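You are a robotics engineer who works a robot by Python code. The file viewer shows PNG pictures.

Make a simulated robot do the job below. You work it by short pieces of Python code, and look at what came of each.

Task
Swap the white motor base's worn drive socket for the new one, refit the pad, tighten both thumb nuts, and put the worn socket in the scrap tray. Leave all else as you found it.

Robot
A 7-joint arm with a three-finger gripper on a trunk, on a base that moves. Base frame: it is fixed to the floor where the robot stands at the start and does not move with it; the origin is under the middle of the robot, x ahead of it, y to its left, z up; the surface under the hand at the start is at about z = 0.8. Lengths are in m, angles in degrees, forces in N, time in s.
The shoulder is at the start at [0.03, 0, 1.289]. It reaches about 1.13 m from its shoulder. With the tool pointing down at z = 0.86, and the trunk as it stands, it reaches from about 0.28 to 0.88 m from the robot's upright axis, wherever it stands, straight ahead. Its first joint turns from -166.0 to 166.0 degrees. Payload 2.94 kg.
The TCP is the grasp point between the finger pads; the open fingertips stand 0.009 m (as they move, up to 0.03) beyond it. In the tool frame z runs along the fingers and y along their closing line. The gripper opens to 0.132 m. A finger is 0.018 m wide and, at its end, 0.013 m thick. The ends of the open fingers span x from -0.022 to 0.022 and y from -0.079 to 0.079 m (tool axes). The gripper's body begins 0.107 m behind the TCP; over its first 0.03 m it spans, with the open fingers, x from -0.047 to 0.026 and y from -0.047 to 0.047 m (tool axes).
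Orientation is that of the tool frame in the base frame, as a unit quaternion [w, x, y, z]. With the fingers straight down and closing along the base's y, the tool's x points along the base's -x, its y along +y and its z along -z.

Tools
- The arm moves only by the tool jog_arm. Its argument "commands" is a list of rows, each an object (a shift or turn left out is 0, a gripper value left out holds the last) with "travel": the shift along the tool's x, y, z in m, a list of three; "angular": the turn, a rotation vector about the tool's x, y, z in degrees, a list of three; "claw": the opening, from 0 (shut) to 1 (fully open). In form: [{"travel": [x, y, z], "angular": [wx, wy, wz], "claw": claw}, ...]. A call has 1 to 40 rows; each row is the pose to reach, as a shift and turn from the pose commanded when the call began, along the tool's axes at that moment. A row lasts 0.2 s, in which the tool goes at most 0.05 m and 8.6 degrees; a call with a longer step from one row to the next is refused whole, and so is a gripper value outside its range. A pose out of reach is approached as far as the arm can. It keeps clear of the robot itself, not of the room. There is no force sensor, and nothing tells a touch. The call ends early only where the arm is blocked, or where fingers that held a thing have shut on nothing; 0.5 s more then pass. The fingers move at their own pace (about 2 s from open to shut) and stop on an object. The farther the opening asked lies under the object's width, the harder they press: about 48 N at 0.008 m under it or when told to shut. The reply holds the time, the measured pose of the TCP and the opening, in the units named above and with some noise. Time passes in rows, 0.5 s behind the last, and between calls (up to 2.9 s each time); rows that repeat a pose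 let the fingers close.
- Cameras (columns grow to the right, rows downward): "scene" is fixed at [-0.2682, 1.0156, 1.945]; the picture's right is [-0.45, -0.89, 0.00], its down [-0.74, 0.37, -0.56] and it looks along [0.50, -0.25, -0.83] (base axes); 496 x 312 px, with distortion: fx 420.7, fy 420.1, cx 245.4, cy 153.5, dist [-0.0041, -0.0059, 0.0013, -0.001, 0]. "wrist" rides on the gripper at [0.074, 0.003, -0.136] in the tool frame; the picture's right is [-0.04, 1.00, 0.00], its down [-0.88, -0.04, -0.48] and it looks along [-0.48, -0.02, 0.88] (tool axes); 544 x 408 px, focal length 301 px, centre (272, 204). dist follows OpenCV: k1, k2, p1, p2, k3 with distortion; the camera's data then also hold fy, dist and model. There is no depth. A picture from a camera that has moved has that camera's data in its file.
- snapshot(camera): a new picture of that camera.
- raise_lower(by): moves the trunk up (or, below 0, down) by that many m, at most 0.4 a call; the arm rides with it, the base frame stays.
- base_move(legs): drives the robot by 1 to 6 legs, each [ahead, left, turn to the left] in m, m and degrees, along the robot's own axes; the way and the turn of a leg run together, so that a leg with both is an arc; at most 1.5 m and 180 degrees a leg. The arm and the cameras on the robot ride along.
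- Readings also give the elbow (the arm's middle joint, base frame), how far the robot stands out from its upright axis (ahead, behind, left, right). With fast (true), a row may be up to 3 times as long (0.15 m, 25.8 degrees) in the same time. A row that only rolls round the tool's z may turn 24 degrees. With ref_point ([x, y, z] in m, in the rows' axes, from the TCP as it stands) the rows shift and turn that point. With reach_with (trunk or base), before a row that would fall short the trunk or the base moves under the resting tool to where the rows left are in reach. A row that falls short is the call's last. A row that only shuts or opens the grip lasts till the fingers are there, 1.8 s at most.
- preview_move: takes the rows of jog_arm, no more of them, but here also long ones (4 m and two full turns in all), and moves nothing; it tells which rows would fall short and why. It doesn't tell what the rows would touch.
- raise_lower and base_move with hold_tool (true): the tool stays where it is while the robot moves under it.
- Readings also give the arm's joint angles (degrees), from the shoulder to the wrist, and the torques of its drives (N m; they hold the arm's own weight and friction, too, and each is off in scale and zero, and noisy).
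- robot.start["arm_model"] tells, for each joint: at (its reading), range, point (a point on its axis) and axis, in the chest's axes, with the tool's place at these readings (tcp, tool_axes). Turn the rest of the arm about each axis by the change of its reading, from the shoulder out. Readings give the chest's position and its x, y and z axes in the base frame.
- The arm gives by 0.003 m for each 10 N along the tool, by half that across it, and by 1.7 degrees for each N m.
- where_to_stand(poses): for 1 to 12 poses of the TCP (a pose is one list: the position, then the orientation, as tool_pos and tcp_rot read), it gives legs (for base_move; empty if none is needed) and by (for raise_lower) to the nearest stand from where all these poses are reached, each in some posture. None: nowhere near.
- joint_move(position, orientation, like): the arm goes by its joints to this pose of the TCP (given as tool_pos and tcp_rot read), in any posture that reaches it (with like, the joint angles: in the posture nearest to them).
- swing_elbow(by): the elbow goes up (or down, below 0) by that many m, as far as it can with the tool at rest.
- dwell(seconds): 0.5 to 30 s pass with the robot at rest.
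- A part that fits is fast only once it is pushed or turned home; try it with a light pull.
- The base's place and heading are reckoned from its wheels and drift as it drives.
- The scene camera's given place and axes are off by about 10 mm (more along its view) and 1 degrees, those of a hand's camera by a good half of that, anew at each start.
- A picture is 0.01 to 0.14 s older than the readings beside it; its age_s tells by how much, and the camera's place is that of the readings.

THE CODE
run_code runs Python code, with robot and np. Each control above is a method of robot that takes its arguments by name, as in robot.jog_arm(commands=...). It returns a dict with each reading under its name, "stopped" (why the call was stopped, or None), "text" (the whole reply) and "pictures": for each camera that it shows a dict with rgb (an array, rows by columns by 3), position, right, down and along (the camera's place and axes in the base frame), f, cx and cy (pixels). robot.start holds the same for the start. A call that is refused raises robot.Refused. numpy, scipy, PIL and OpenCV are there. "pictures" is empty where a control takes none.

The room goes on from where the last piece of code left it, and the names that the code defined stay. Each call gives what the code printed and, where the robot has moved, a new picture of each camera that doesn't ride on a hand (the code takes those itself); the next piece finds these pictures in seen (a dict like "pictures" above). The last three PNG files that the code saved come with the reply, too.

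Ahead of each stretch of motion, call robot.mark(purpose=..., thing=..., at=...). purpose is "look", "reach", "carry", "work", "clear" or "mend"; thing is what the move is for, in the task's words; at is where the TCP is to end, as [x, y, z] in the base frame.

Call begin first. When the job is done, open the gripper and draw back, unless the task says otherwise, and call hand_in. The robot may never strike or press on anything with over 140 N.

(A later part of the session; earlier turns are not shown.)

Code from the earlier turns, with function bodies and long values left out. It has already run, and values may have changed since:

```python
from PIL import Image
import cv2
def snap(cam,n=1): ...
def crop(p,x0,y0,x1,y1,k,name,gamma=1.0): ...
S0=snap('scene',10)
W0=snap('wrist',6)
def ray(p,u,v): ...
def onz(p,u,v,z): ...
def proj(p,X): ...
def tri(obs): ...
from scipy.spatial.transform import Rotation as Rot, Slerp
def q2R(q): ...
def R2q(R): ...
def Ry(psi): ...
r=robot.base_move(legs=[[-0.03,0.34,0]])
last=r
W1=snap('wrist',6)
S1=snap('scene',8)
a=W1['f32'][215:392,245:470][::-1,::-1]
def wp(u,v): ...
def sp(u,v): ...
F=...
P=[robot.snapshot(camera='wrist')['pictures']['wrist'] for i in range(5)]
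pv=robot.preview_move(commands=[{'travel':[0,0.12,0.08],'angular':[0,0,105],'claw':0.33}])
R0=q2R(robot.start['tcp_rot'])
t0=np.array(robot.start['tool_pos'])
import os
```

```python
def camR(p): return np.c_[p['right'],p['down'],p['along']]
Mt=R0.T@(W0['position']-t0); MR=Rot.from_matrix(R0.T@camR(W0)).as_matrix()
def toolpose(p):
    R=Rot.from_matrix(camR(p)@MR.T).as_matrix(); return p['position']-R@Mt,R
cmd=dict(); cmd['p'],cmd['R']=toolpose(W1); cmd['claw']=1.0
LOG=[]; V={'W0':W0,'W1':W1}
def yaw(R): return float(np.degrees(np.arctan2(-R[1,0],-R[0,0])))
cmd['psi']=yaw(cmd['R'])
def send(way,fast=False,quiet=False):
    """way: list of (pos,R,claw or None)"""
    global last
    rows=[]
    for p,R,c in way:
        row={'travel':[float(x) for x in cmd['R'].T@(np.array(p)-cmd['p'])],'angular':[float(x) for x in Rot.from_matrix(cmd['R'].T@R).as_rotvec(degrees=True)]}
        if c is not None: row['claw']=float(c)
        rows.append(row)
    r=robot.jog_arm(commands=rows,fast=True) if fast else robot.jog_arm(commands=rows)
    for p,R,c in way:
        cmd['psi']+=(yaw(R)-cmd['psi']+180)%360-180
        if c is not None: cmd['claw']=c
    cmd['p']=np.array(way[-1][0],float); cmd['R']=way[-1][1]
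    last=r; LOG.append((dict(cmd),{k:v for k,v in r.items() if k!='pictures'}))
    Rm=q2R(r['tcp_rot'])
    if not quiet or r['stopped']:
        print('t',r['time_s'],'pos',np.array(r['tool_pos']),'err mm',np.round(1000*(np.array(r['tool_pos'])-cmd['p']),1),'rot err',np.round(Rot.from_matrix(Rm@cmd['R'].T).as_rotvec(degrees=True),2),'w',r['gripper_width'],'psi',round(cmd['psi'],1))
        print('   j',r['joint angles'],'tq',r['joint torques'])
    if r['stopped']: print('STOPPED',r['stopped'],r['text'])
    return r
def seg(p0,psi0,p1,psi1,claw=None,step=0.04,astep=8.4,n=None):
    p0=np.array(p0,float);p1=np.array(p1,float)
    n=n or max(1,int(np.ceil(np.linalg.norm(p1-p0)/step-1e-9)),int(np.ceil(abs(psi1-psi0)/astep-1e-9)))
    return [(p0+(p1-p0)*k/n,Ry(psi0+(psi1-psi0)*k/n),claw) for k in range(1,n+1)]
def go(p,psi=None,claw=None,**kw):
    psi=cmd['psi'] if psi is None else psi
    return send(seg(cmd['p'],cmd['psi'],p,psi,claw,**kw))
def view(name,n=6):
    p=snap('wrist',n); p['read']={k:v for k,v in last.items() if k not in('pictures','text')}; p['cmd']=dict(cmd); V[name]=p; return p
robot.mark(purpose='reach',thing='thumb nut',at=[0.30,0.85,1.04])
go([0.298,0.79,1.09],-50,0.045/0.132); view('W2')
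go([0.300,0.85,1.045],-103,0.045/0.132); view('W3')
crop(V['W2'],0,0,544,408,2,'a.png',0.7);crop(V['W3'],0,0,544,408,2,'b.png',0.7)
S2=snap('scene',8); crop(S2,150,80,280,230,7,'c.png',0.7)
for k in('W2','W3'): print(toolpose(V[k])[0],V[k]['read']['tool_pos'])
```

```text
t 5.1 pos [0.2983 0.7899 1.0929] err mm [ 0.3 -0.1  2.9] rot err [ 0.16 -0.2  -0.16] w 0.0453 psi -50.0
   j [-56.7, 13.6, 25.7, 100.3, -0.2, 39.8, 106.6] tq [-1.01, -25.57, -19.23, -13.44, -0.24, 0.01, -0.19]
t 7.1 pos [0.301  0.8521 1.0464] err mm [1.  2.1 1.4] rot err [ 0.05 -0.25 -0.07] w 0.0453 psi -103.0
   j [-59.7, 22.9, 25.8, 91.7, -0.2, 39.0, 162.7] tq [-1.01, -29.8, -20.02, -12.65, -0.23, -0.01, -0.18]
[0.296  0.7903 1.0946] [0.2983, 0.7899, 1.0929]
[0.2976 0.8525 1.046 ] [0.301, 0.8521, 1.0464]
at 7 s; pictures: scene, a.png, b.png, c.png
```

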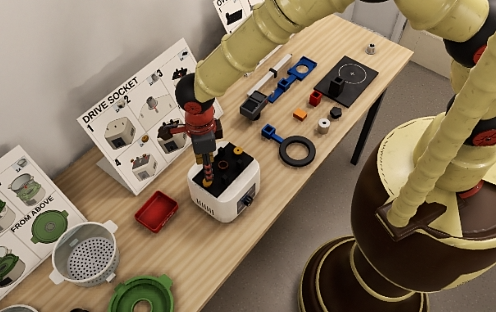

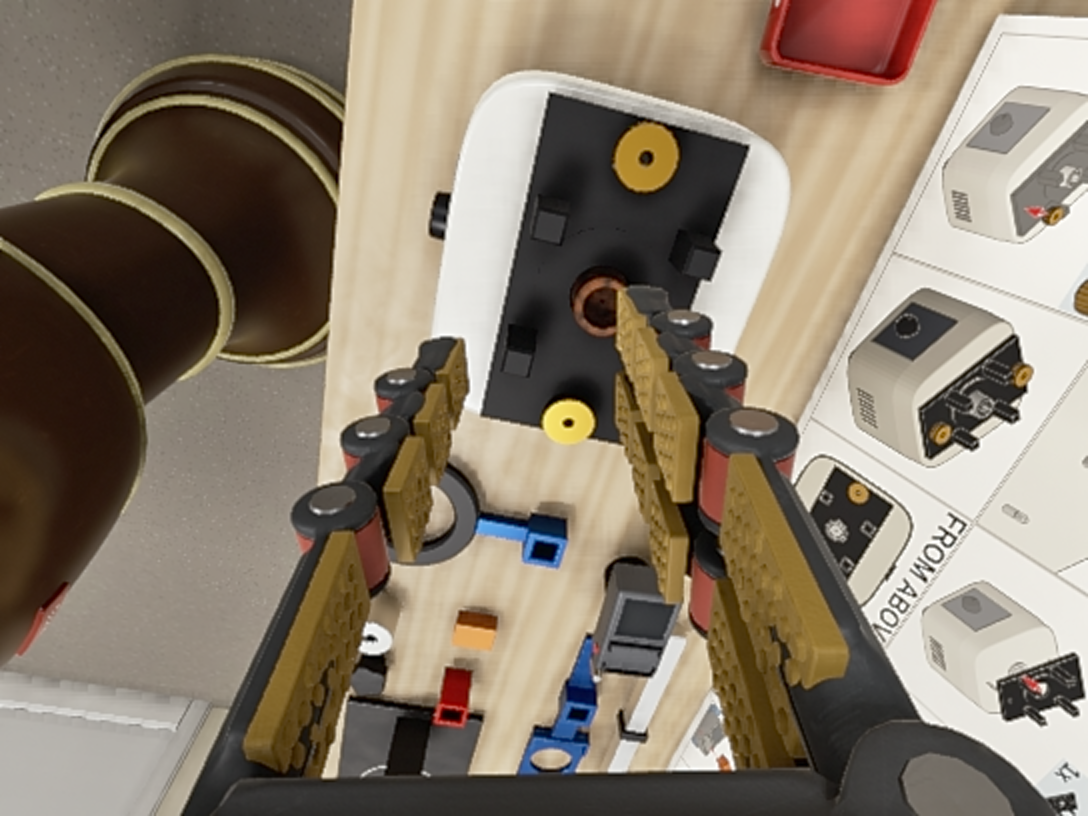

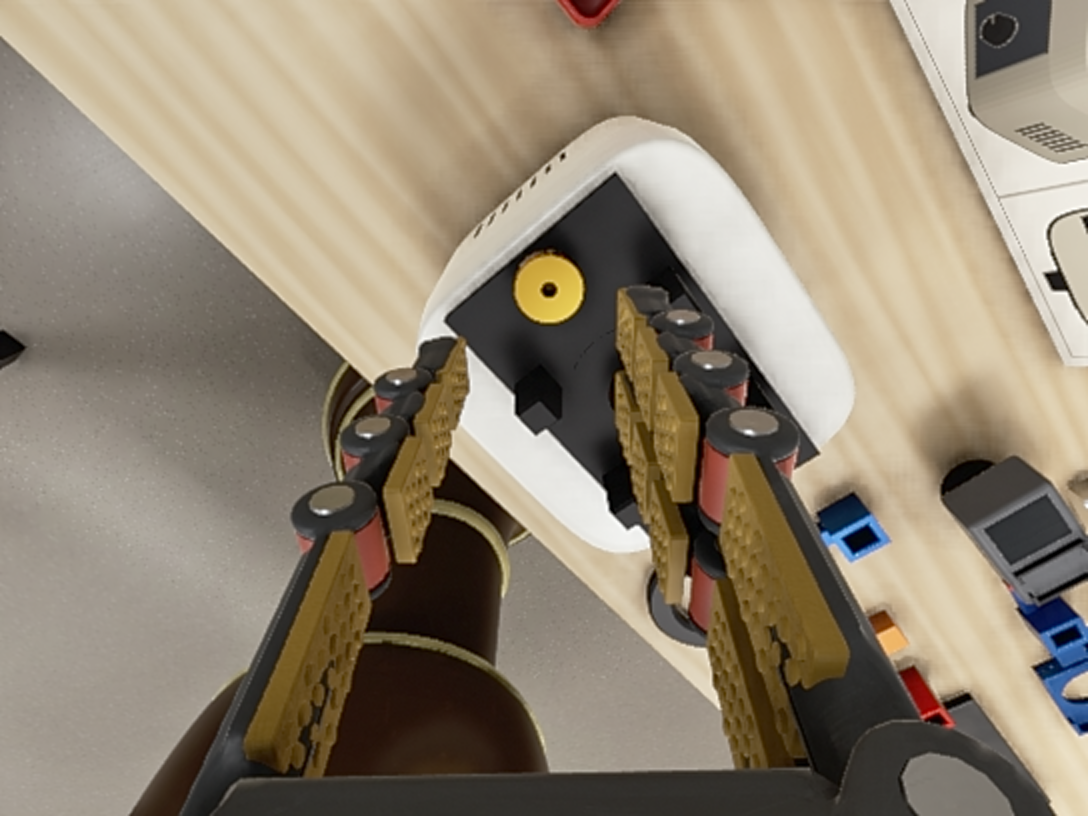

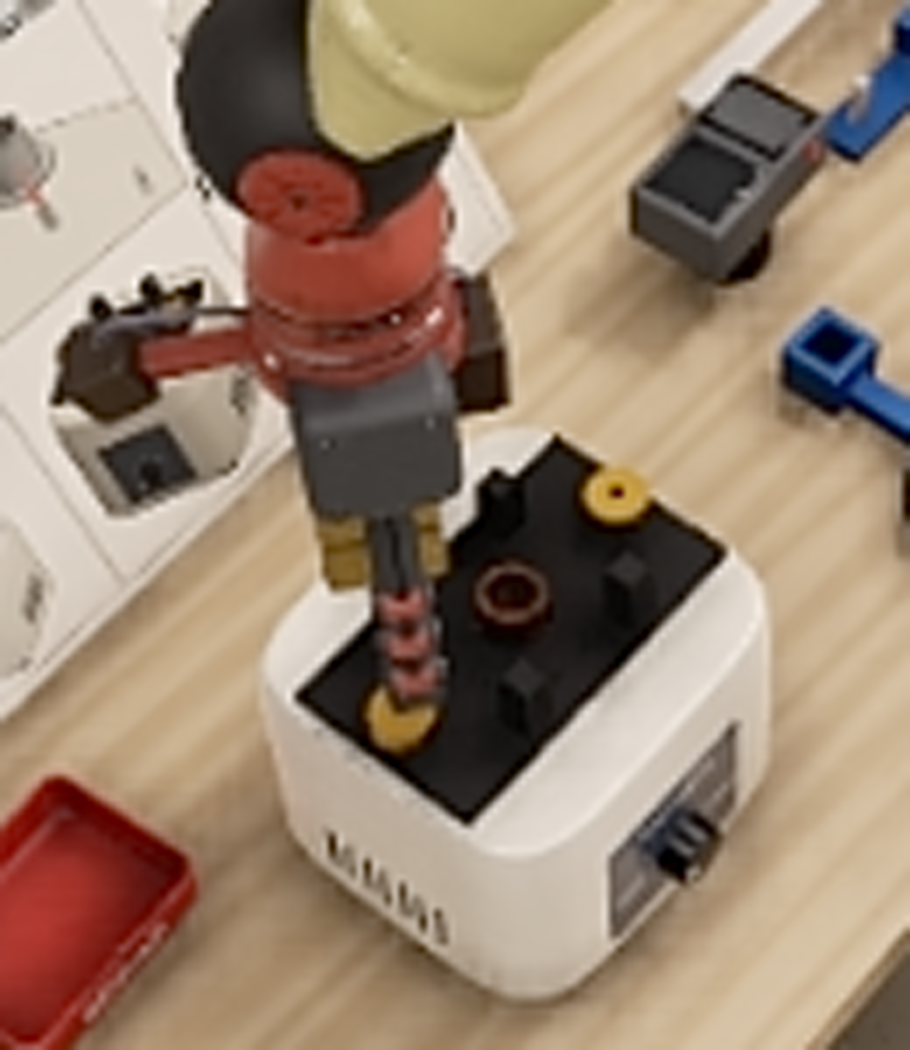

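```python
view('W3b')
print(toolpose(V['W3b'])[0],toolpose(V['W3'])[0], V['W3b']['along'],V['W3']['along'])
g=lambda p:cv2.cvtColor(p['f32'].astype(np.float32),cv2.COLOR_RGB2GRAY)
print(cv2.phaseCorrelate(g(V['W3'])[40:140,200:400],g(V['W3b'])[40:140,200:400]), np.abs(V['W3']['f32']-V['W3b']['f32']).mean())
s=robot.snapshot(camera='wrist'); print(s['taken'])
for k in ('W2','W3'):
    p=V[k];R=q2R(p['read']['tcp_rot']);print(R.T@(p['position']-p['read']['tool_pos']), Rot.from_matrix(R.T@camR(p)@MR.T).as_rotvec(degrees=True))
def grid(p,x0,y0,x1,y1,k,name,gamma=0.7,pts=None,curves=None,st=10):
    a=p['f32'][y0:y1,x0:x1]; a=255*(a/255)**gamma
    a=np.ascontiguousarray(np.clip(cv2.resize(a,None,fx=k,fy=k,interpolation=cv2.INTER_CUBIC),0,255).astype(np.uint8))
    T=lambda u,v:(int(round((u-x0+.5)*k-.5)),int(round((v-y0+.5)*k-.5)))
    for u in range((x0//st+1)*st,x1,st):
        x=T(u,0)[0]; cv2.line(a,(x,0),(x,8),(255,0,255),1); cv2.putText(a,str(u),(x-12,20),0,0.4,(255,0,255),1)
    for v in range((y0//st+1)*st,y1,st):
        y=T(0,v)[1]; cv2.line(a,(0,y),(8,y),(255,0,255),1); cv2.putText(a,str(v),(10,y+4),0,0.4,(255,0,255),1)
    if pts is not None:
        for u,v in pts: cv2.drawMarker(a,T(u,v),(0,255,0),cv2.MARKER_CROSS,9,1)
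    cols=[(0,255,255),(255,0,0),(0,255,0),(255,0,255)]
    if curves is not None:
        for i,c in enumerate(curves):
            for u,v in c: cv2.circle(a,T(u,v),1,cols[i%4],-1)
    if name: Image.fromarray(a).save(name)
    return a
grid(V['W3b'],180,70,370,260,6,'a.png',0.6)
grid(V['W2'],210,35,400,235,6,'b.png',0.6)
```

```text
[0.2976 0.8525 1.046 ] [0.2976 0.8525 1.046 ] [-0.127  -0.4566 -0.8806] [-0.127  -0.4566 -0.8806]
((0.008483685440381805, 0.0007274008207289739), 0.9977783989191056) 0.90297526

[ 0.0754  0.0026 -0.1376] [ 0.0545 -0.0977 -0.117 ]
[ 0.0729  0.0013 -0.1357] [0.1677 0.0248 0.1793]
at 7 s; pictures: a.png, b.png
```

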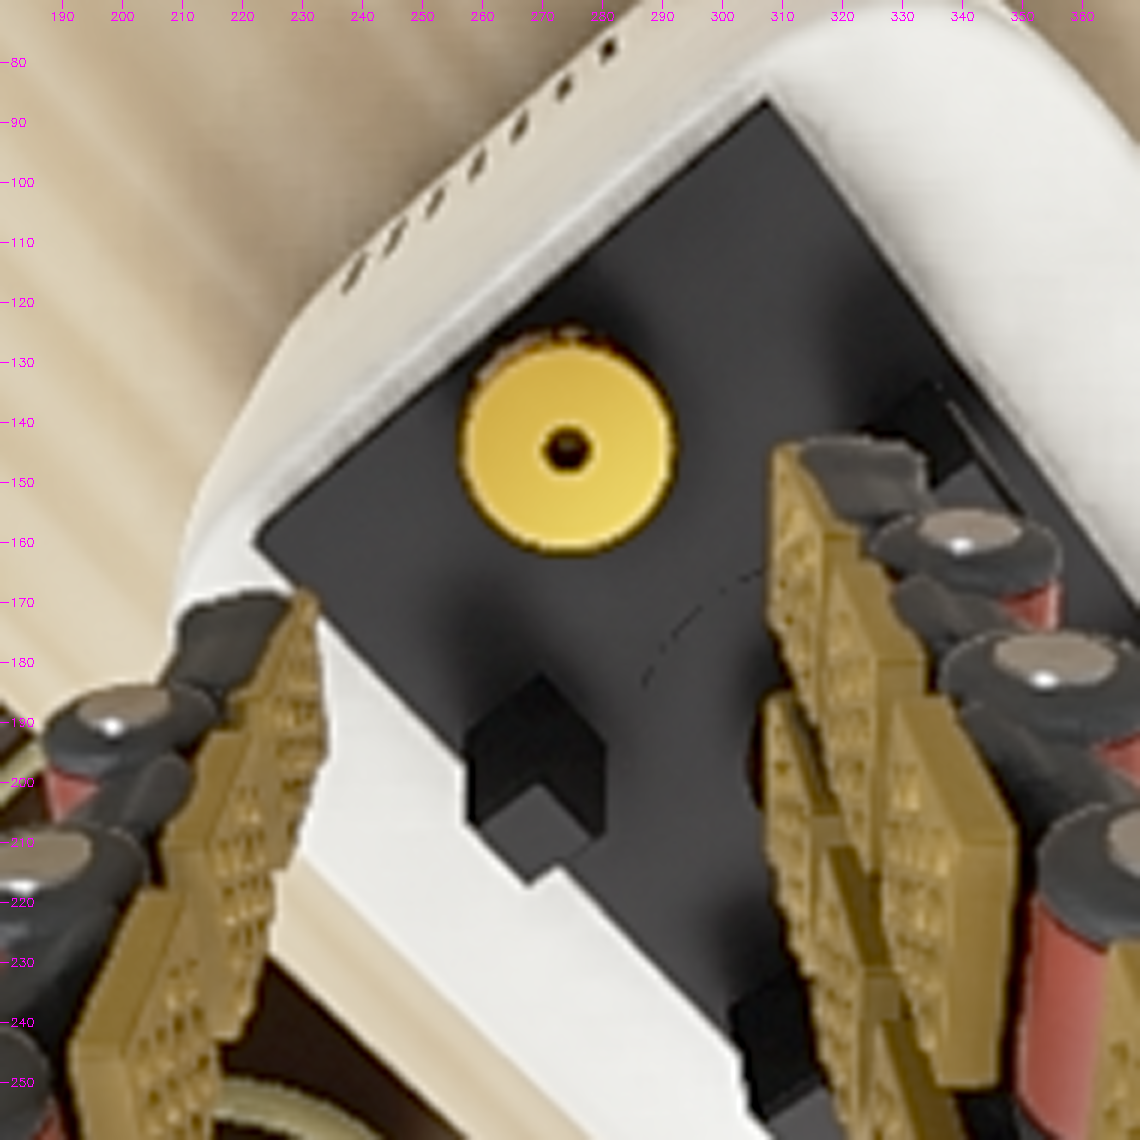

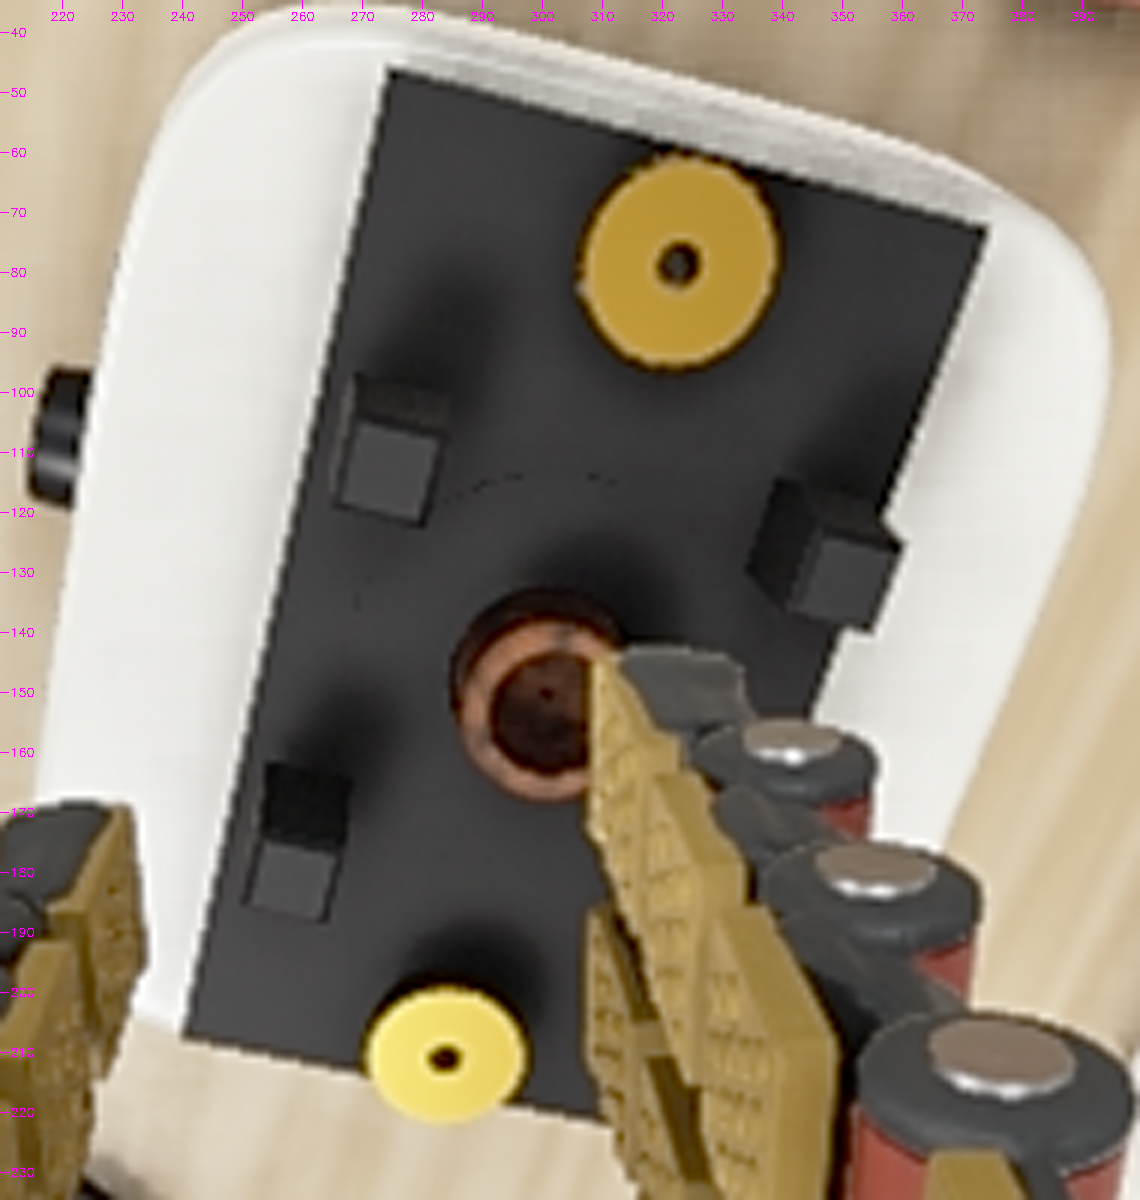

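```python
from scipy.optimize import least_squares
from scipy.ndimage import map_coordinates
Mt=np.array([0.074,0.003,-0.136]); MR=Rot.from_rotvec(np.radians([0.07,-0.02,0.02])).as_matrix()@MR
for k in('W1','W2','W3'): print(k,toolpose(V[k])[0],toolpose(V[k])[1][:,2],yaw(toolpose(V[k])[1]))
cp=lambda x0,y0,k:(lambda u,v:(x0+(u+.5)/k-.5,y0+(v+.5)/k-.5))
c1=cp(230,90,6);c2=cp(210,35,6);c3=cp(180,70,6);h=cp(0,0,2)
OBS=dict(nutA=dict(W1=c1(1016,209),W2=c2(679,263),W3=c3(567,449)),nutB=dict(W1=c1(329,527),W2=c2(445,1057)),sock=dict(W1=c1(663,383),W2=c2(549,711)),
 c1=dict(W1=c1(154,322),W2=c2(183,1037)),c2=dict(W1=c1(359,709),W3=h(819,453)),c3=dict(W1=h(792,148),W2=c2(387,66),W3=c3(253,543)),c4=dict(W2=c2(988,229),W3=c3(767,101)),
 p1=dict(W1=c1(424,314),W2=c2(292,878)),p2=dict(W1=c1(782,143),W2=c2(388,473),W3=c3(534,834)),p4=dict(W1=c1(908,486),W2=c2(844,584)),
 blue=dict(W1=h(371,426),W2=h(544,549),W3=h(862,538)),orange=dict(W2=h(474,634),W3=h(886,636)),
 cardR=dict(W1=h(502,540)),dial=dict(W1=h(745,489),W2=h(907,326),W3=h(999,30)),fa=dict(W1=h(625,567),W2=h(858,493)),fc=dict(W1=h(588,581),W2=h(836,531)))
for n,o in OBS.items():
    if len(o)>1: print(n,tri([(V[k],)+tuple(uv) for k,uv in o.items()]))
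print('stud',tri([(V['W1'],)+h(859,655),(V['W2'],)+h(1015,514)]),tri([(V['W1'],)+h(713,648),(V['W2'],)+h(1015,514)]))
```

```text
W1 [0.2967 0.7249 1.1339] [-0.002 -0.004 -1.   ] -0.23835967013516798
W2 [0.2974 0.7907 1.0946] [ 0.0046  0.0019 -1.    ] -50.02164296210373
W3 [0.2987 0.8516 1.046 ] [ 0.0029  0.0021 -1.    ] -103.23307301722885
nutA (array([0.3029, 0.8546, 0.9579]), [0.0011, 0.001, 0.0019])
nutB (array([0.356 , 0.7349, 0.9616]), [0.0002, 0.0002])
sock (array([0.3291, 0.794 , 0.9661]), [0.0004, 0.0004])
c1 (array([0.3204, 0.7042, 0.9484]), [0.0006, 0.0006])
c2 (array([0.4029, 0.7406, 0.9442]), [0.0017, 0.0017])
c3 (array([0.2559, 0.8493, 0.9439]), [0.0009, 0.0013, 0.0018])
c4 (array([0.3377, 0.8861, 0.9427]), [0.0019, 0.0019])
p1 (array([0.312 , 0.7515, 0.9759]), [0.0003, 0.0003])
p2 (array([0.2861, 0.8095, 0.9732]), [0.0016, 0.0011, 0.0024])
p4 (array([0.3474, 0.836 , 0.9749]), [0.0, 0.0])
blue (array([0.4681, 0.5689, 0.8318]), [0.001, 0.0005, 0.0014])
orange (array([0.5001, 0.408 , 0.7953]), [0.0002, 0.0002])
dial (array([0.5364, 0.8849, 0.8451]), [0.0018, 0.0011, 0.0028])
fa (array([0.5971, 0.7795, 0.873 ]), [0.0001, 0.0001])
fc (array([0.6104, 0.7469, 0.8749]), [0.0, 0.0])
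stud (array([0.4286, 0.8452, 1.0984]), [0.0055, 0.0055]) (array([0.6181, 0.8407, 0.943 ]), [0.0003, 0.0003])
at 7 s; pictures: none, as the robot has not moved
```

```python
A_=np.array([0.5364,0.8849,0.8451]);B_=np.array([0.6104,0.7469,0.8749]);C_=np.array([0.6181,0.8407,0.943])
nn=np.cross(B_-A_,C_-A_);nn/=np.linalg.norm(nn); e1=np.cross([0,0,1],nn);e1/=np.linalg.norm(e1);e2=np.cross(nn,e1)
print(nn,e1,e2)
res=0.0007
uu,vv=np.meshgrid(np.arange(-0.25,0.25,res),np.arange(0.22,-0.08,-res))
PL=A_+uu[...,None]*e1+vv[...,None]*e2
def rect(p,PL):
    uv=proj(p,PL.reshape(-1,3)).reshape(PL.shape[:2]+(2,)).astype(np.float32)
    return np.clip(cv2.remap(p['f32'],uv[...,0],uv[...,1],cv2.INTER_CUBIC),0,255).astype(np.uint8)
RI={k:rect(V[k],PL) for k in('W1','W2','W3')}
Image.fromarray(np.vstack(list(RI.values()))).save('a.png')
G={k:cv2.GaussianBlur(cv2.cvtColor(v,cv2.COLOR_RGB2GRAY),(0,0),1.0) for k,v in RI.items()}
pts=cv2.goodFeaturesToTrack(G['W2'],300,0.02,14)[:,0].astype(int)
CO={};hw=16;sr=22
for i,(x,y) in enumerate(pts):
    if min(x,y)<hw+sr or x+hw+sr>=uu.shape[1] or y+hw+sr>=uu.shape[0]: continue
    T=G['W2'][y-hw:y+hw+1,x-hw:x+hw+1]
    if (RI['W2'][y-hw:y+hw+1,x-hw:x+hw+1].sum(2)==0).mean()>0.05: continue
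    o={'W2':tuple(proj(V['W2'],PL[y,x])[0])}
    for k in('W1','W3'):
        m=cv2.matchTemplate(G[k][y-hw-sr:y+hw+sr+1,x-hw-sr:x+hw+sr+1],T,cv2.TM_CCOEFF_NORMED)
        j,l=np.unravel_index(m.argmax(),m.shape)
        if m.max()>0.96 and 0<j<2*sr and 0<l<2*sr:
            dx=l-sr+0.5*(m[j,l-1]-m[j,l+1])/(m[j,l-1]-2*m[j,l]+m[j,l+1]);dy=j-sr+0.5*(m[j-1,l]-m[j+1,l])/(m[j-1,l]-2*m[j,l]+m[j+1,l])
            o[k]=tuple(proj(V[k],PL[y,x]+res*(dx*e1-dy*e2))[0]); print(i,k,x,y,round(dx,1),round(dy,1),round(m.max(),3),end=' | ')
    if len(o)>1: CO['k%d'%i]=o
```

```text
[-0.7939 -0.3132  0.5212] [ 0.367  -0.9302  0.    ] [0.4848 0.1912 0.8535]
2 W1 554 187 1.0 0.1 0.972 | 5 W1 547 173 0.9 0.1 0.962 | 6 W1 379 202 -0.7 -0.9 0.993 | 7 W1 561 172 1.0 0.2 0.962 | 8 W1 492 190 0.3 -0.4 0.96 | 11 W1 416 214 -0.2 -1.1 0.993 | 15 W1 587 186 1.1 0.3 0.96 | 21 W1 327 233 -0.5 -1.9 0.988 | 26 W1 361 203 -0.6 -1.1 0.997 | 27 W1 430 206 -0.3 -0.8 0.992 | 29 W1 433 220 -0.2 -0.4 0.988 | 30 W1 401 225 -0.3 -1.2 0.976 | 31 W1 519 302 0.9 0.0 0.993 | 33 W1 600 83 1.3 0.2 0.995 | 34 W1 587 201 1.2 0.3 0.974 | 37 W1 372 235 -1.4 -1.6 0.962 | 41 W1 518 234 0.6 -0.1 0.99 | 42 W1 393 194 -0.7 -1.0 0.992 | 43 W1 457 230 -0.1 -0.5 0.988 | 44 W1 568 202 1.3 0.2 0.977 | 45 W1 396 208 -0.5 -1.2 0.985 | 46 W1 596 231 1.9 0.4 0.989 | 47 W1 347 212 -0.9 -1.1 0.997 | 49 W1 563 298 1.4 0.2 0.979 | 55 W1 621 117 1.9 0.1 0.976 | 58 W1 577 73 0.8 0.1 0.989 | 60 W1 520 260 0.7 -0.2 0.988 | 61 W1 520 275 0.7 0.2 0.99 | 63 W1 390 241 -0.5 -1.0 0.97 | 64 W1 549 235 1.3 0.1 0.994 | 65 W1 578 257 1.5 -0.1 0.974 | 68 W1 605 140 1.1 0.7 0.973 | 69 W1 337 278 -1.0 -1.8 0.997 | 70 W1 423 233 -0.4 -0.6 0.975 | 71 W1 459 287 0.3 -0.5 0.976 | 73 W1 537 108 0.5 -0.2 0.985 | 74 W1 550 290 1.5 0.1 0.987 | 75 W1 435 324 0.1 -0.8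 0.982 | 75 W3 435 324 -5.1 4.5 0.983 | 77 W1 532 186 0.7 0.0 0.964 | 79 W1 421 263 -0.4 -1.0 0.996 | 83 W1 361 219 -0.7 -1.2 0.98 | 86 W1 567 268 1.6 -0.3 0.976 | 87 W1 456 151 -0.1 -0.6 0.979 | 88 W1 570 149 0.9 0.2 0.991 | 89 W1 554 64 0.8 0.1 0.989 | 91 W1 385 335 -0.6 -1.1 0.993 | 91 W3 385 335 -4.0 4.9 0.998 | 97 W1 520 321 0.9 0.1 0.969 | 97 W3 520 321 -5.6 3.9 0.971 | 98 W1 384 218 -0.6 -1.0 0.98 | 101 W1 384 292 -0.8 -0.6 0.996 | 101 W3 384 292 -3.8 4.5 0.997 | 105 W1 570 118 1.0 0.3 0.996 | 106 W1 354 236 -0.8 -1.9 0.99 | 107 W3 489 352 -5.4 3.4 0.973 | 108 W1 412 347 0.2 -0.8 0.991 | 108 W3 412 347 -3.8 4.5 0.977 | 111 W1 519 214 0.7 -0.2 0.972 | 112 W1 509 250 0.7 -0.1 0.99 | 114 W1 359 324 0.0 -1.2 0.989 | 114 W3 359 324 -3.7 4.9 0.997 | 117 W1 439 234 -0.4 -0.5 0.98 | 119 W1 453 305 0.2 -0.7 0.968 | 119 W3 453 305 -4.7 4.5 0.982 | 120 W1 533 205 0.7 -0.1 0.977 | 122 W1 567 230 1.7 0.2 0.995 | 126 W3 438 304 -4.7 4.4 0.969 | 128 W1 526 138 0.6 0.1 0.992 | 129 W1 526 86 0.4 0.1 0.979 | 130 W1 322 320 -0.7 -1.3 0.994 | 133 W1 338 321 -0.6 -1.2 0.992 | 135 W1 615 130 1.8 0.0 0.973 | 142 W1 537 302 1.4 0.2 0.995 | 143 W1 510 287 0.8 -0.0 0.994 | 145 W1 453 354 14.0 -1.2 0.98 | 145 W3 453 354 9.2 3.0 0.977 | 149 W1 440 250 -0.1 -1.1 0.994 | 150 W1 450 323 0.2 -0.8 0.988 | 150 W3 450 323 -4.6 4.4 0.991 | 152 W1 468 353 -16.2 -0.0 0.97 | 154 W1 538 268 1.0 -0.1 0.991 |
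at 7 s; pictures: a.png
```

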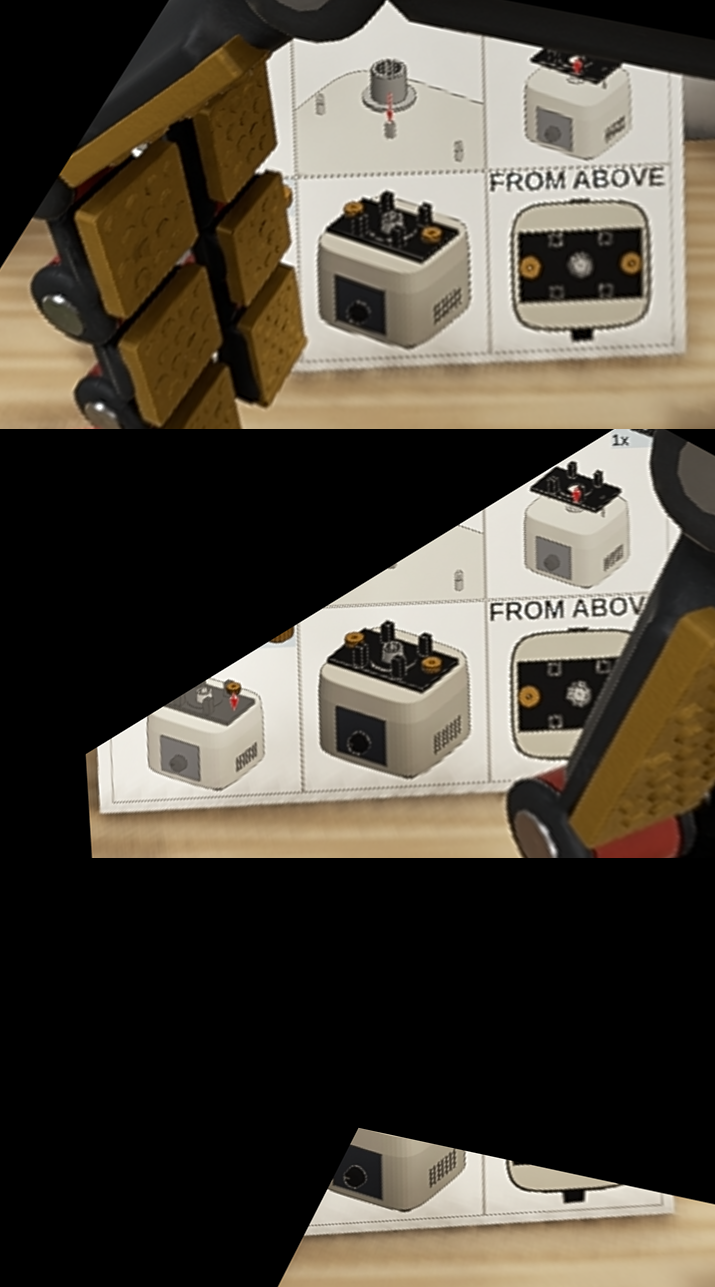

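```python
for k in('k145','k152'): CO.pop(k,None)
OBS.pop('cardR',None); OBS.pop('orange',None)
CAL=np.zeros(7)
def camfrom(t,R,cal,base=None):
    Rc=R@Rot.from_rotvec(cal[3:6]).as_matrix()@MR
    d=dict(base) if base else {}
    d.update(position=t+R@(Mt+cal[:3]),right=Rc[:,0],down=Rc[:,1],along=Rc[:,2],f=300.7*(1+cal[6]),cx=271.5,cy=203.5); return d
def BA(OB,views,levels,sp=0.0007,sr=0.1,extra=None,verbose=True):
    names=list(OB); X0=np.array([tri([(V[k],)+tuple(uv) for k,uv in OB[n].items()])[0] for n in names]); TP={k:toolpose(V[k]) for k in views}
    idx={k:[i for i,n in enumerate(names) if k in OB[n]] for k in views}; UV={k:np.array([OB[names[i]][k] for i in idx[k]]) for k in views}
    def un(x):
        cal=x[:7];d=x[7:7+6*len(views)].reshape(-1,6);X=x[7+6*len(views):].reshape(-1,3)
        C={k:camfrom(TP[k][0]+d[i,:3],Rot.from_rotvec(d[i,3:]).as_matrix()@TP[k][1],cal) for i,k in enumerate(views)}
        return cal,d,X,C
    def f(x):
        cal,d,X,C=un(x)
        r=[cal[:3]/0.004,cal[3:6]/np.radians(0.5),cal[6:]/0.005,(d[:,:3]/sp).ravel(),(d[:,3:]/np.radians(sr)).ravel()]
        for k in views: r.append(((proj(C[k],X[idx[k]])-UV[k])/0.3).ravel())
        for L in levels:
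            z=X[[names.index(n) for n in L],2]; r.append((z-z.mean())/0.0003)
        if extra: r.append(extra(cal))
        return np.concatenate(r)
    s=least_squares(f,np.r_[np.zeros(7+6*len(views)),X0.ravel()],x_scale='jac',loss='soft_l1',f_scale=2)
    cal,d,X,C=un(s.x); cov=np.linalg.inv(s.jac.T@s.jac); sd=np.sqrt(np.diag(cov))
    if verbose:
        print('cost',s.cost,len(s.fun),len(s.x)); print('cal mm',cal[:3]*1e3,'deg',np.degrees(cal[3:6]),'f',cal[6]);print('sd',sd[:3]*1e3,np.degrees(sd[3:6]),sd[6])
        for i,k in enumerate(views): print(k,np.round(d[i,:3]*1e3,2),np.round(np.degrees(d[i,3:]),3))
        for i,n in enumerate(names):
            if n[0]!='k': print(n,X[i],np.round(sd[7+6*len(views)+3*i:][:3]*1e3,1),np.round(max(np.abs(proj(C[k],X[i])[0]-OB[n][k]).max() for k in OB[n]),2))
    return cal,dict(zip(names,X)),{k:{**V[k],**C[k]} for k in views}
LV=[['nutA','nutB'],['c1','c2','c3','c4'],['p1','p2','p4']]
CAL,X,C=BA({**OBS,**CO},['W1','W2','W3'],LV)
def fingers(cal):
    ct=camfrom(np.zeros(3),np.eye(3),cal)
    for uv,y in [(h(292,372),-.066),(h(305,430),-.066),(h(801,307),.066),(h(792,372),.066),(h(785,400),.066),(h(777,454),.066),(c3(310,590),-.02265),(c3(772,446),.02265),(c3(769,625),.02265),(c3(765,697),.02265),(c3(766,838),.02265)]:
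        o,d=ray(ct,*uv); print(o+d*(y-o[1])/d[1], onz(ct,*uv,0.009 if abs(y)>.05 else 0.027))
fingers(CAL)
```

```text
cost 20.42536783947218 400 280
cal mm [ 1.0617  1.4678 -0.0462] deg [0.2572 0.5233 0.0796] f -0.00023477529865565636
sd [1.7671 1.3911 3.9991] [0.1367 0.1166 0.4684] 0.0037454564772367496
W1 [ 0.25 -0.17  0.43] [ 0.031 -0.01  -0.   ]
W2 [-0.33  0.53 -0.72] [-0.028  0.001 -0.017]
W3 [ 0.07 -0.34  0.24] [0.053 0.012 0.013]
nutA [0.3023 0.8568 0.9528] [1.1 1.1 5.3] 0.22
nutB [0.3566 0.7352 0.9529] [0.9 1.1 5.3] 0.1
sock [0.3289 0.796  0.9583] [0.8 0.7 5.4] 0.19
c1 [0.3203 0.7036 0.9385] [1.1 1.4 5.4] 0.71
c2 [0.404  0.7406 0.9384] [1.1 1.1 5.4] 0.15
c3 [0.2544 0.8515 0.9384] [1.6 1.3 5.4] 0.38
c4 [0.3381 0.8889 0.9383] [1.1 1.4 5.5] 0.44
p1 [0.3114 0.7524 0.9684] [1.  0.9 5.2] 0.1
p2 [0.2852 0.811  0.9684] [1.1 0.9 5.2] 0.48
p4 [0.3474 0.8388 0.9683] [0.9 0.9 5.2] 0.43
blue [0.4714 0.5643 0.819 ] [2.8 3.7 6.9] 0.45
dial [0.5411 0.8881 0.8343] [3.1 2.2 7. ] 0.17
fa [0.6034 0.7808 0.86  ] [4.2 2.2 6.9] 0.03
fc [0.6172 0.7473 0.8618] [4.5 2.4 6.8] 0.06
[ 0.0117 -0.066   0.009 ] [ 0.0117 -0.066   0.009 ]
[-0.0053 -0.066   0.0077] [-0.006  -0.0666  0.009 ]
[0.0239 0.066  0.0092] [0.024  0.0659 0.009 ]
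[0.0064 0.066  0.0083] [0.0061 0.0663 0.009 ]
[-0.0027  0.066   0.0099] [-0.0022  0.0656  0.009 ]
[-0.0198  0.066   0.0094] [-0.0195  0.0658  0.009 ]
[ 0.0126 -0.0226  0.028 ] [ 0.013  -0.0225  0.027 ]
[0.0228 0.0226 0.0352] [0.0253 0.0218 0.027 ]
[0.0037 0.0226 0.036 ] [0.0074 0.0217 0.027 ]
[-0.0058  0.0226  0.0391] [-0.0002  0.0214  0.027 ]
[-0.0215  0.0226  0.0364] [-0.0162  0.0217  0.027 ]
at 7 s; pictures: none, as the robot has not moved
```

```python
cal=CAL.copy(); cal[0]-=0.0024
ct=camfrom(np.zeros(3),np.eye(3),cal)
def tips(w,z): return np.array([[.009,-w/2,z],[-.009,-w/2,z],[.022,w/2,z],[.004,w/2,z],[-.004,w/2,z],[-.022,w/2,z],[.009,-w/2-.013,z],[.022,w/2+.013,z]])
pa=proj(ct,tips(.1321,.009));pb=proj(ct,tips(.0453,.029))
a=np.hstack([grid(V['W0'],100,170,170,250,9,None,0.7,pa),grid(V['W1'],378,145,448,235,8,None,0.7,pa)])
Image.fromarray(a).save('a.png')
a=np.hstack([grid(V['W2'],180,150,250,230,9,None,0.7,pb),grid(V['W3'],295,135,365,215,9,None,0.7,pb)])
Image.fromarray(a).save('b.png')
```

```text
at 7 s; pictures: a.png, b.png
```

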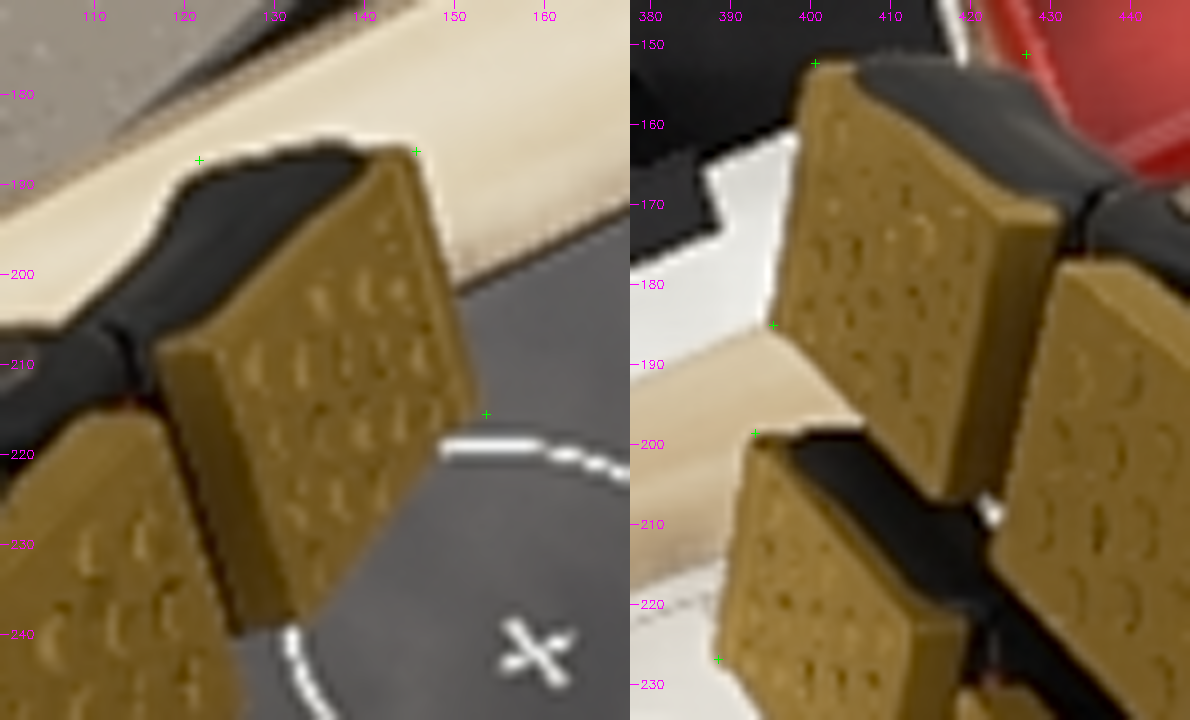

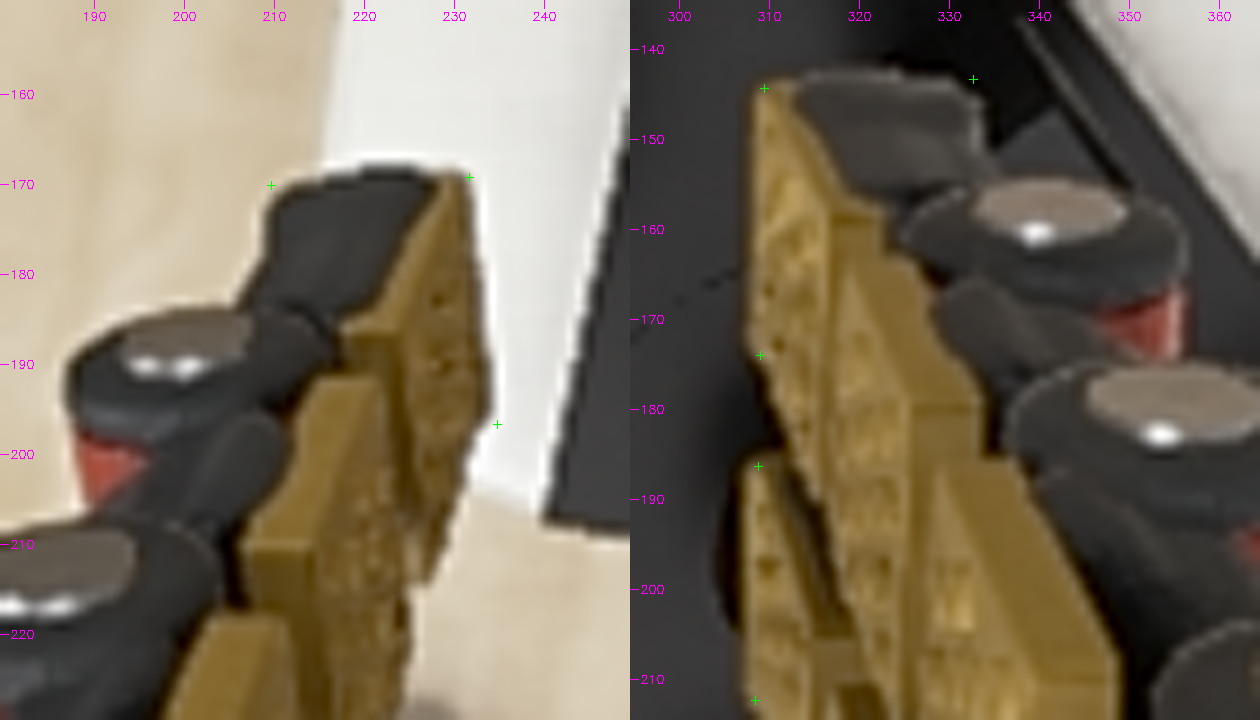

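```python
FUV=np.array([(145.3,185.7),(152.8,215.5),(399.8,152.2),(394.7,185.2),(392.4,199),(387.7,227),(231.3,168.5),(234.2,196),(308.3,143.7),(307.7,174),(307.5,185.5),(307.3,212)])
FX=np.vstack([tips(.1321,.009)[:6],tips(.0453,.029)[:6]])
def fex(cal): return ((proj(camfrom(np.zeros(3),np.eye(3),cal),FX)-FUV)/1.0).ravel()
CAL,X,C=BA({**OBS,**CO},['W1','W2','W3'],LV,extra=fex)
print(fex(CAL).round(1))
ct=camfrom(np.zeros(3),np.eye(3),CAL)
def onx(p,u,v,x):
    o,d=ray(p,u,v); return o+d*(x-o[0])/d[0]
for uv in[(341.5,158),(356.5,162),(325,160),(355.5,179.5),(374,184),(333,146),(334,151),(317,158)]: print(uv,onx(ct,*uv,0.022))
def edgepts(p,c,r0,r1,ch,angs=np.arange(0,360,6),sign=-1):
    out=[];rr=np.arange(r0,r1,0.1)
    for a in np.radians(angs):
        v=map_coordinates(ch,[c[1]+rr*np.sin(a),c[0]+rr*np.cos(a)],order=3); gq=sign*np.gradient(v); i=gq.argmax(); out.append((c[0]+rr[i]*np.cos(a),c[1]+rr[i]*np.sin(a)))
    return np.array(out)
def circfit(p,uv,z):
    Q=np.array([onz(p,u,v,z)[:2] for u,v in uv]); s=least_squares(lambda x:(np.linalg.norm(Q-x[:2],axis=1)-x[2])*1e3,np.r_[Q.mean(0),0.01],loss='soft_l1',f_scale=0.15,x_scale=1e-3); return s.x,round(float(np.std(s.fun)),2)
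for k in C:
    for n in('nutA','nutB'):
        if k in OBS[n]:
            ch=C[k]['f32'][...,0]; print(k,n,circfit(C[k],edgepts(C[k],OBS[n][k],7,22,ch-C[k]['f32'][...,2]),X[n][2]),circfit(C[k],edgepts(C[k],OBS[n][k],1,7,ch,sign=1),X[n][2]))
ctr=(X['nutA']+X['nutB'])/2; ea=X['nutA']-X['nutB'];print(np.linalg.norm(ea));ea[2]=0;ea/=np.linalg.norm(ea);en=np.array([ea[1],-ea[0],0]);print(np.degrees(np.arctan2(en[1],en[0])))
loc=lambda P:np.round(1e3*np.array([(P-ctr)@ea,(P-ctr)@en,(P-ctr)[2]]),1)
for n in('sock','c1','c2','c3','c4','p1','p2','p4'):print(n,loc(X[n]))
for uv in[c3(540,782),c3(603,836),c3(528,886),c3(467,826)]: print(loc(onz(C['W3'],*uv,X['p2'][2])))
```

```text
cost 22.79138826587952 424 280
cal mm [-1.4375  1.7151 -0.4021] deg [ 0.2476  0.5415 -0.0644] f 5.996240065640748e-05
sd [0.5245 0.5412 0.7007] [0.1332 0.1146 0.187 ] 0.0036336140348999053
W1 [ 0.07 -0.22  0.03] [0.026 0.008 0.003]
W2 [-0.61  0.7  -0.71] [-0.041  0.011 -0.017]
W3 [ 0.52 -0.43  0.67] [ 0.044 -0.009  0.023]
nutA [0.303  0.8553 0.9574] [0.6 0.6 1.6] 0.21
nutB [0.3567 0.7358 0.9575] [0.8 0.8 1.6] 0.09
sock [0.3293 0.7955 0.9629] [0.7 0.6 1.8] 0.2
c1 [0.3211 0.7045 0.9432] [0.8 0.9 1.7] 0.71
c2 [0.4034 0.7412 0.9432] [0.9 0.8 1.7] 0.22
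c3 [0.2558 0.85   0.9431] [0.6 0.6 1.6] 0.45
c4 [0.3381 0.887  0.9431] [0.7 0.7 1.7] 0.45
p1 [0.3122 0.7525 0.9727] [0.6 0.7 1.5] 0.11
p2 [0.2863 0.8102 0.9727] [0.5 0.6 1.4] 0.49
p4 [0.3474 0.8377 0.9726] [0.7 0.6 1.5] 0.41
blue [0.4703 0.5676 0.8253] [1.8 2.5 3.5] 0.44
dial [0.5379 0.8867 0.8408] [2.1 1.1 3.5] 0.17
fa [0.5996 0.7812 0.8659] [3.2 1.3 3.7] 0.03
fc [0.6132 0.7483 0.8676] [3.3 1.4 3.7] 0.06
[-0.2  0.  -0.1 -0.5 -0.2  0.2 -0.4 -0.  -0.3 -0.4 -0.2 -0.2 -0.3  0.3
 -0.1  0.2  0.3  0.4  0.5 -0.2  0.5  0.6  0.3  0.1]
(341.5, 158) [0.022  0.0361 0.0041]
(356.5, 162) [ 0.022   0.0419 -0.0022]
(325, 160) [0.022  0.0278 0.0022]
(355.5, 179.5) [ 0.022   0.0365 -0.0224]
(374, 184) [ 0.022   0.0426 -0.0274]
(333, 146) [0.022  0.0354 0.0238]
(334, 151) [0.022  0.0344 0.0152]
(317, 158) [0.022  0.0243 0.0055]
W1 nutA (array([0.3033, 0.855 , 0.0134]), 0.43) (array([0.303 , 0.8554, 0.003 ]), 0.16)
W1 nutB (array([0.3566, 0.736 , 0.0136]), 0.38) (array([0.3569, 0.7356, 0.0031]), 0.12)
W2 nutA (array([0.3031, 0.8553, 0.0135]), 0.14) (array([0.303 , 0.8553, 0.0031]), 0.09)
W2 nutB (array([0.3565, 0.7359, 0.0135]), 0.24) (array([0.3568, 0.7353, 0.0028]), 0.11)
W3 nutA (array([0.3031, 0.8551, 0.0135]), 0.12) (array([0.3031, 0.8551, 0.0031]), 0.09)
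0.13104161622482494
24.188926459334844
sock [ 0.2 -0.5  5.4]
c1 [-79.4 -45.3 -14.2]
c2 [-79.7  44.8 -14.2]
c3 [ 80.  -45.2 -14.3]
c4 [ 80.1  45.  -14.3]
p1 [-32.  -33.7  15.2]
p2 [ 31.2 -33.7  15.2]
p4 [31.2 33.3 15.1]
[ 36.8 -28.3  15.2]
[ 25.2 -27.1  15.2]
[ 25.7 -39.7  15.2]
[ 37.9 -40.   15.2]
at 7 s; pictures: none, as the robot has not moved
```

```python
def CC(p):
    t,R=toolpose(p); d=camfrom(t,R,CAL,p); d['t']=t; d['R']=R; return d
cmd['p']=cmd['p']+[0,0.0013,0.0015]; cmd['R']=Rot.from_rotvec(np.radians([0.1,-0.2,-0.1])).as_matrix()@cmd['R']
NA=X['nutA'].copy(); NB=X['nutB'].copy(); ZP=0.9432
cw=lambda w:w/0.1321
robot.mark(purpose='reach',thing='thumb nut',at=[NA[0],NA[1],0.981])
go([NA[0],NA[1],0.996],-70,cw(0.036)); p=CC(view('A1'))
def nutfit(p,guess,z,angs=np.arange(0,360,6)):
    c=proj(p,[guess[0],guess[1],z])[0]; ch=p['f32'][...,0]-p['f32'][...,2]
    s=p['f']/((np.array([guess[0],guess[1],z])-p['position'])@p['along'])
    for i in range(3):
        x,e=circfit(p,edgepts(p,c,0.0005*s,0.0075*s,ch,sign=1),z); c=proj(p,[x[0],x[1],z])[0]
    x2,e2=circfit(p,edgepts(p,c,0.011*s,0.016*s,ch,angs),z)
    return x,e,x2,e2
print(p['t'],nutfit(p,NA,NA[2]))
grid(p,170,60,380,260,5,'a.png',0.6,proj(p,[NA]))
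```

```text
t 8.5 pos [0.3031 0.8536 0.9971] err mm [ 0.1 -1.7  1.1] rot err [-0.03  0.16 -0.05] w 0.0355 psi -70.0
   j [-59.4, 27.3, 27.7, 89.5, 0.4, 35.2, 128.8] tq [-1.29, -31.56, -20.02, -11.7, -0.32, -0.05, -0.04]
[0.3025 0.854  0.998 ] (array([0.3033, 0.8546, 0.0027]), 0.08, array([0.3033, 0.8545, 0.0135]), 0.11)
at 9 s; pictures: scene, a.png
```

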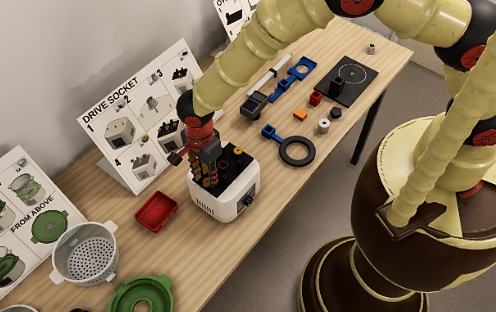

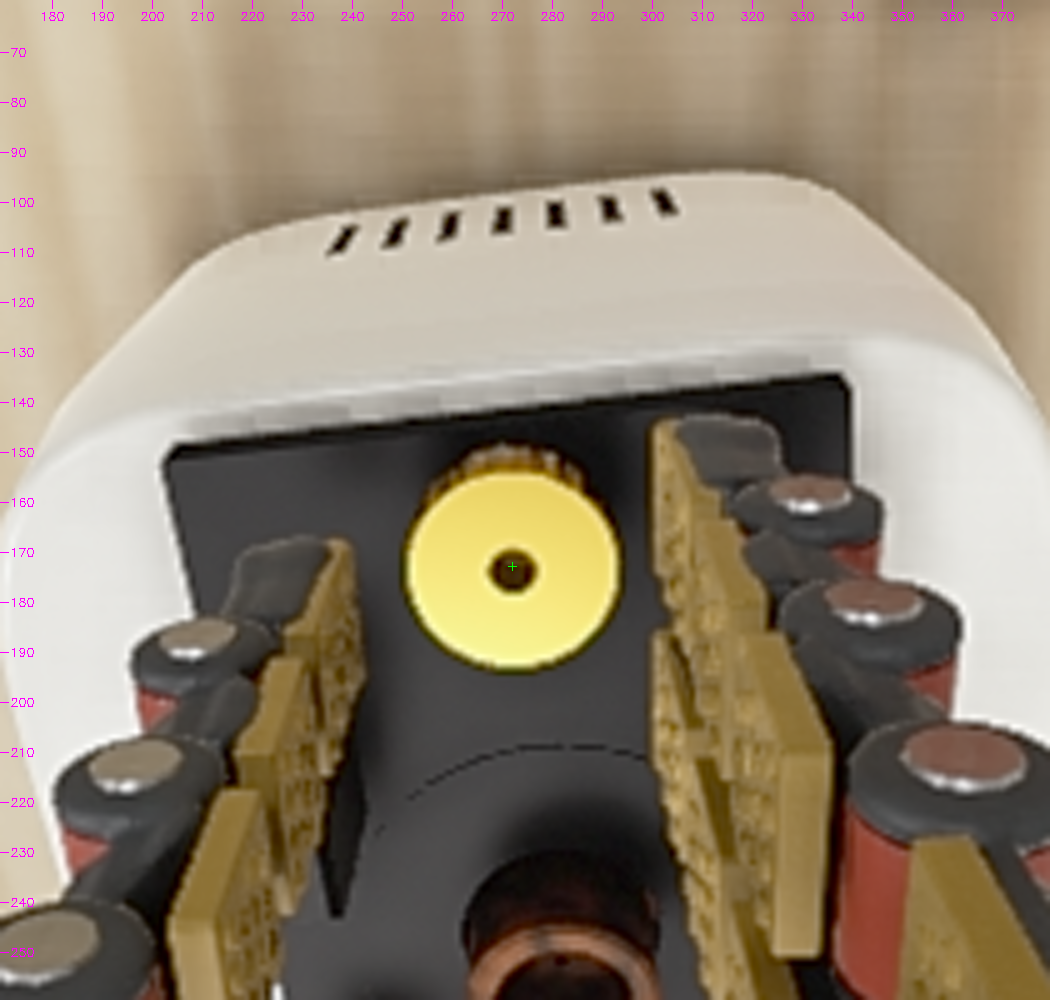

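```python
GA=np.array([NA[0]+0.0006,NA[1]+0.0004,0.980])
send([(GA,Ry(-70),None),(GA,Ry(-70),cw(0.019))])
p=CC(view('A2'))
TB=np.r_[np.arange(45,136,5),np.arange(225,316,5)]
print(p['t'],nutfit(p,NA,NA[2],TB))
def tw(p,Q): return (p['R']@np.array(Q).T).T+p['t']
grid(p,190,110,360,260,6,'a.png',0.6,np.vstack([proj(p,[NA]),proj(p,tw(p,tips(last['gripper_width'],0.030)))]))
```

```text
t 10.2 pos [0.3037 0.8558 0.9813] err mm [0.1 0.1 1.3] rot err [-0.03  0.16 -0.21] w 0.0252 psi -70.0
   j [-59.5, 28.8, 28.2, 88.8, 0.2, 34.1, 129.2] tq [-3.2, -31.18, -20.07, -11.44, 0.06, -0.1, -0.07]
[0.3026 0.8561 0.9817] (array([0.3029, 0.8567, 0.0026]), 0.08, array([0.3029, 0.8566, 0.0135]), 0.54)
at 10 s; pictures: scene, a.png
```

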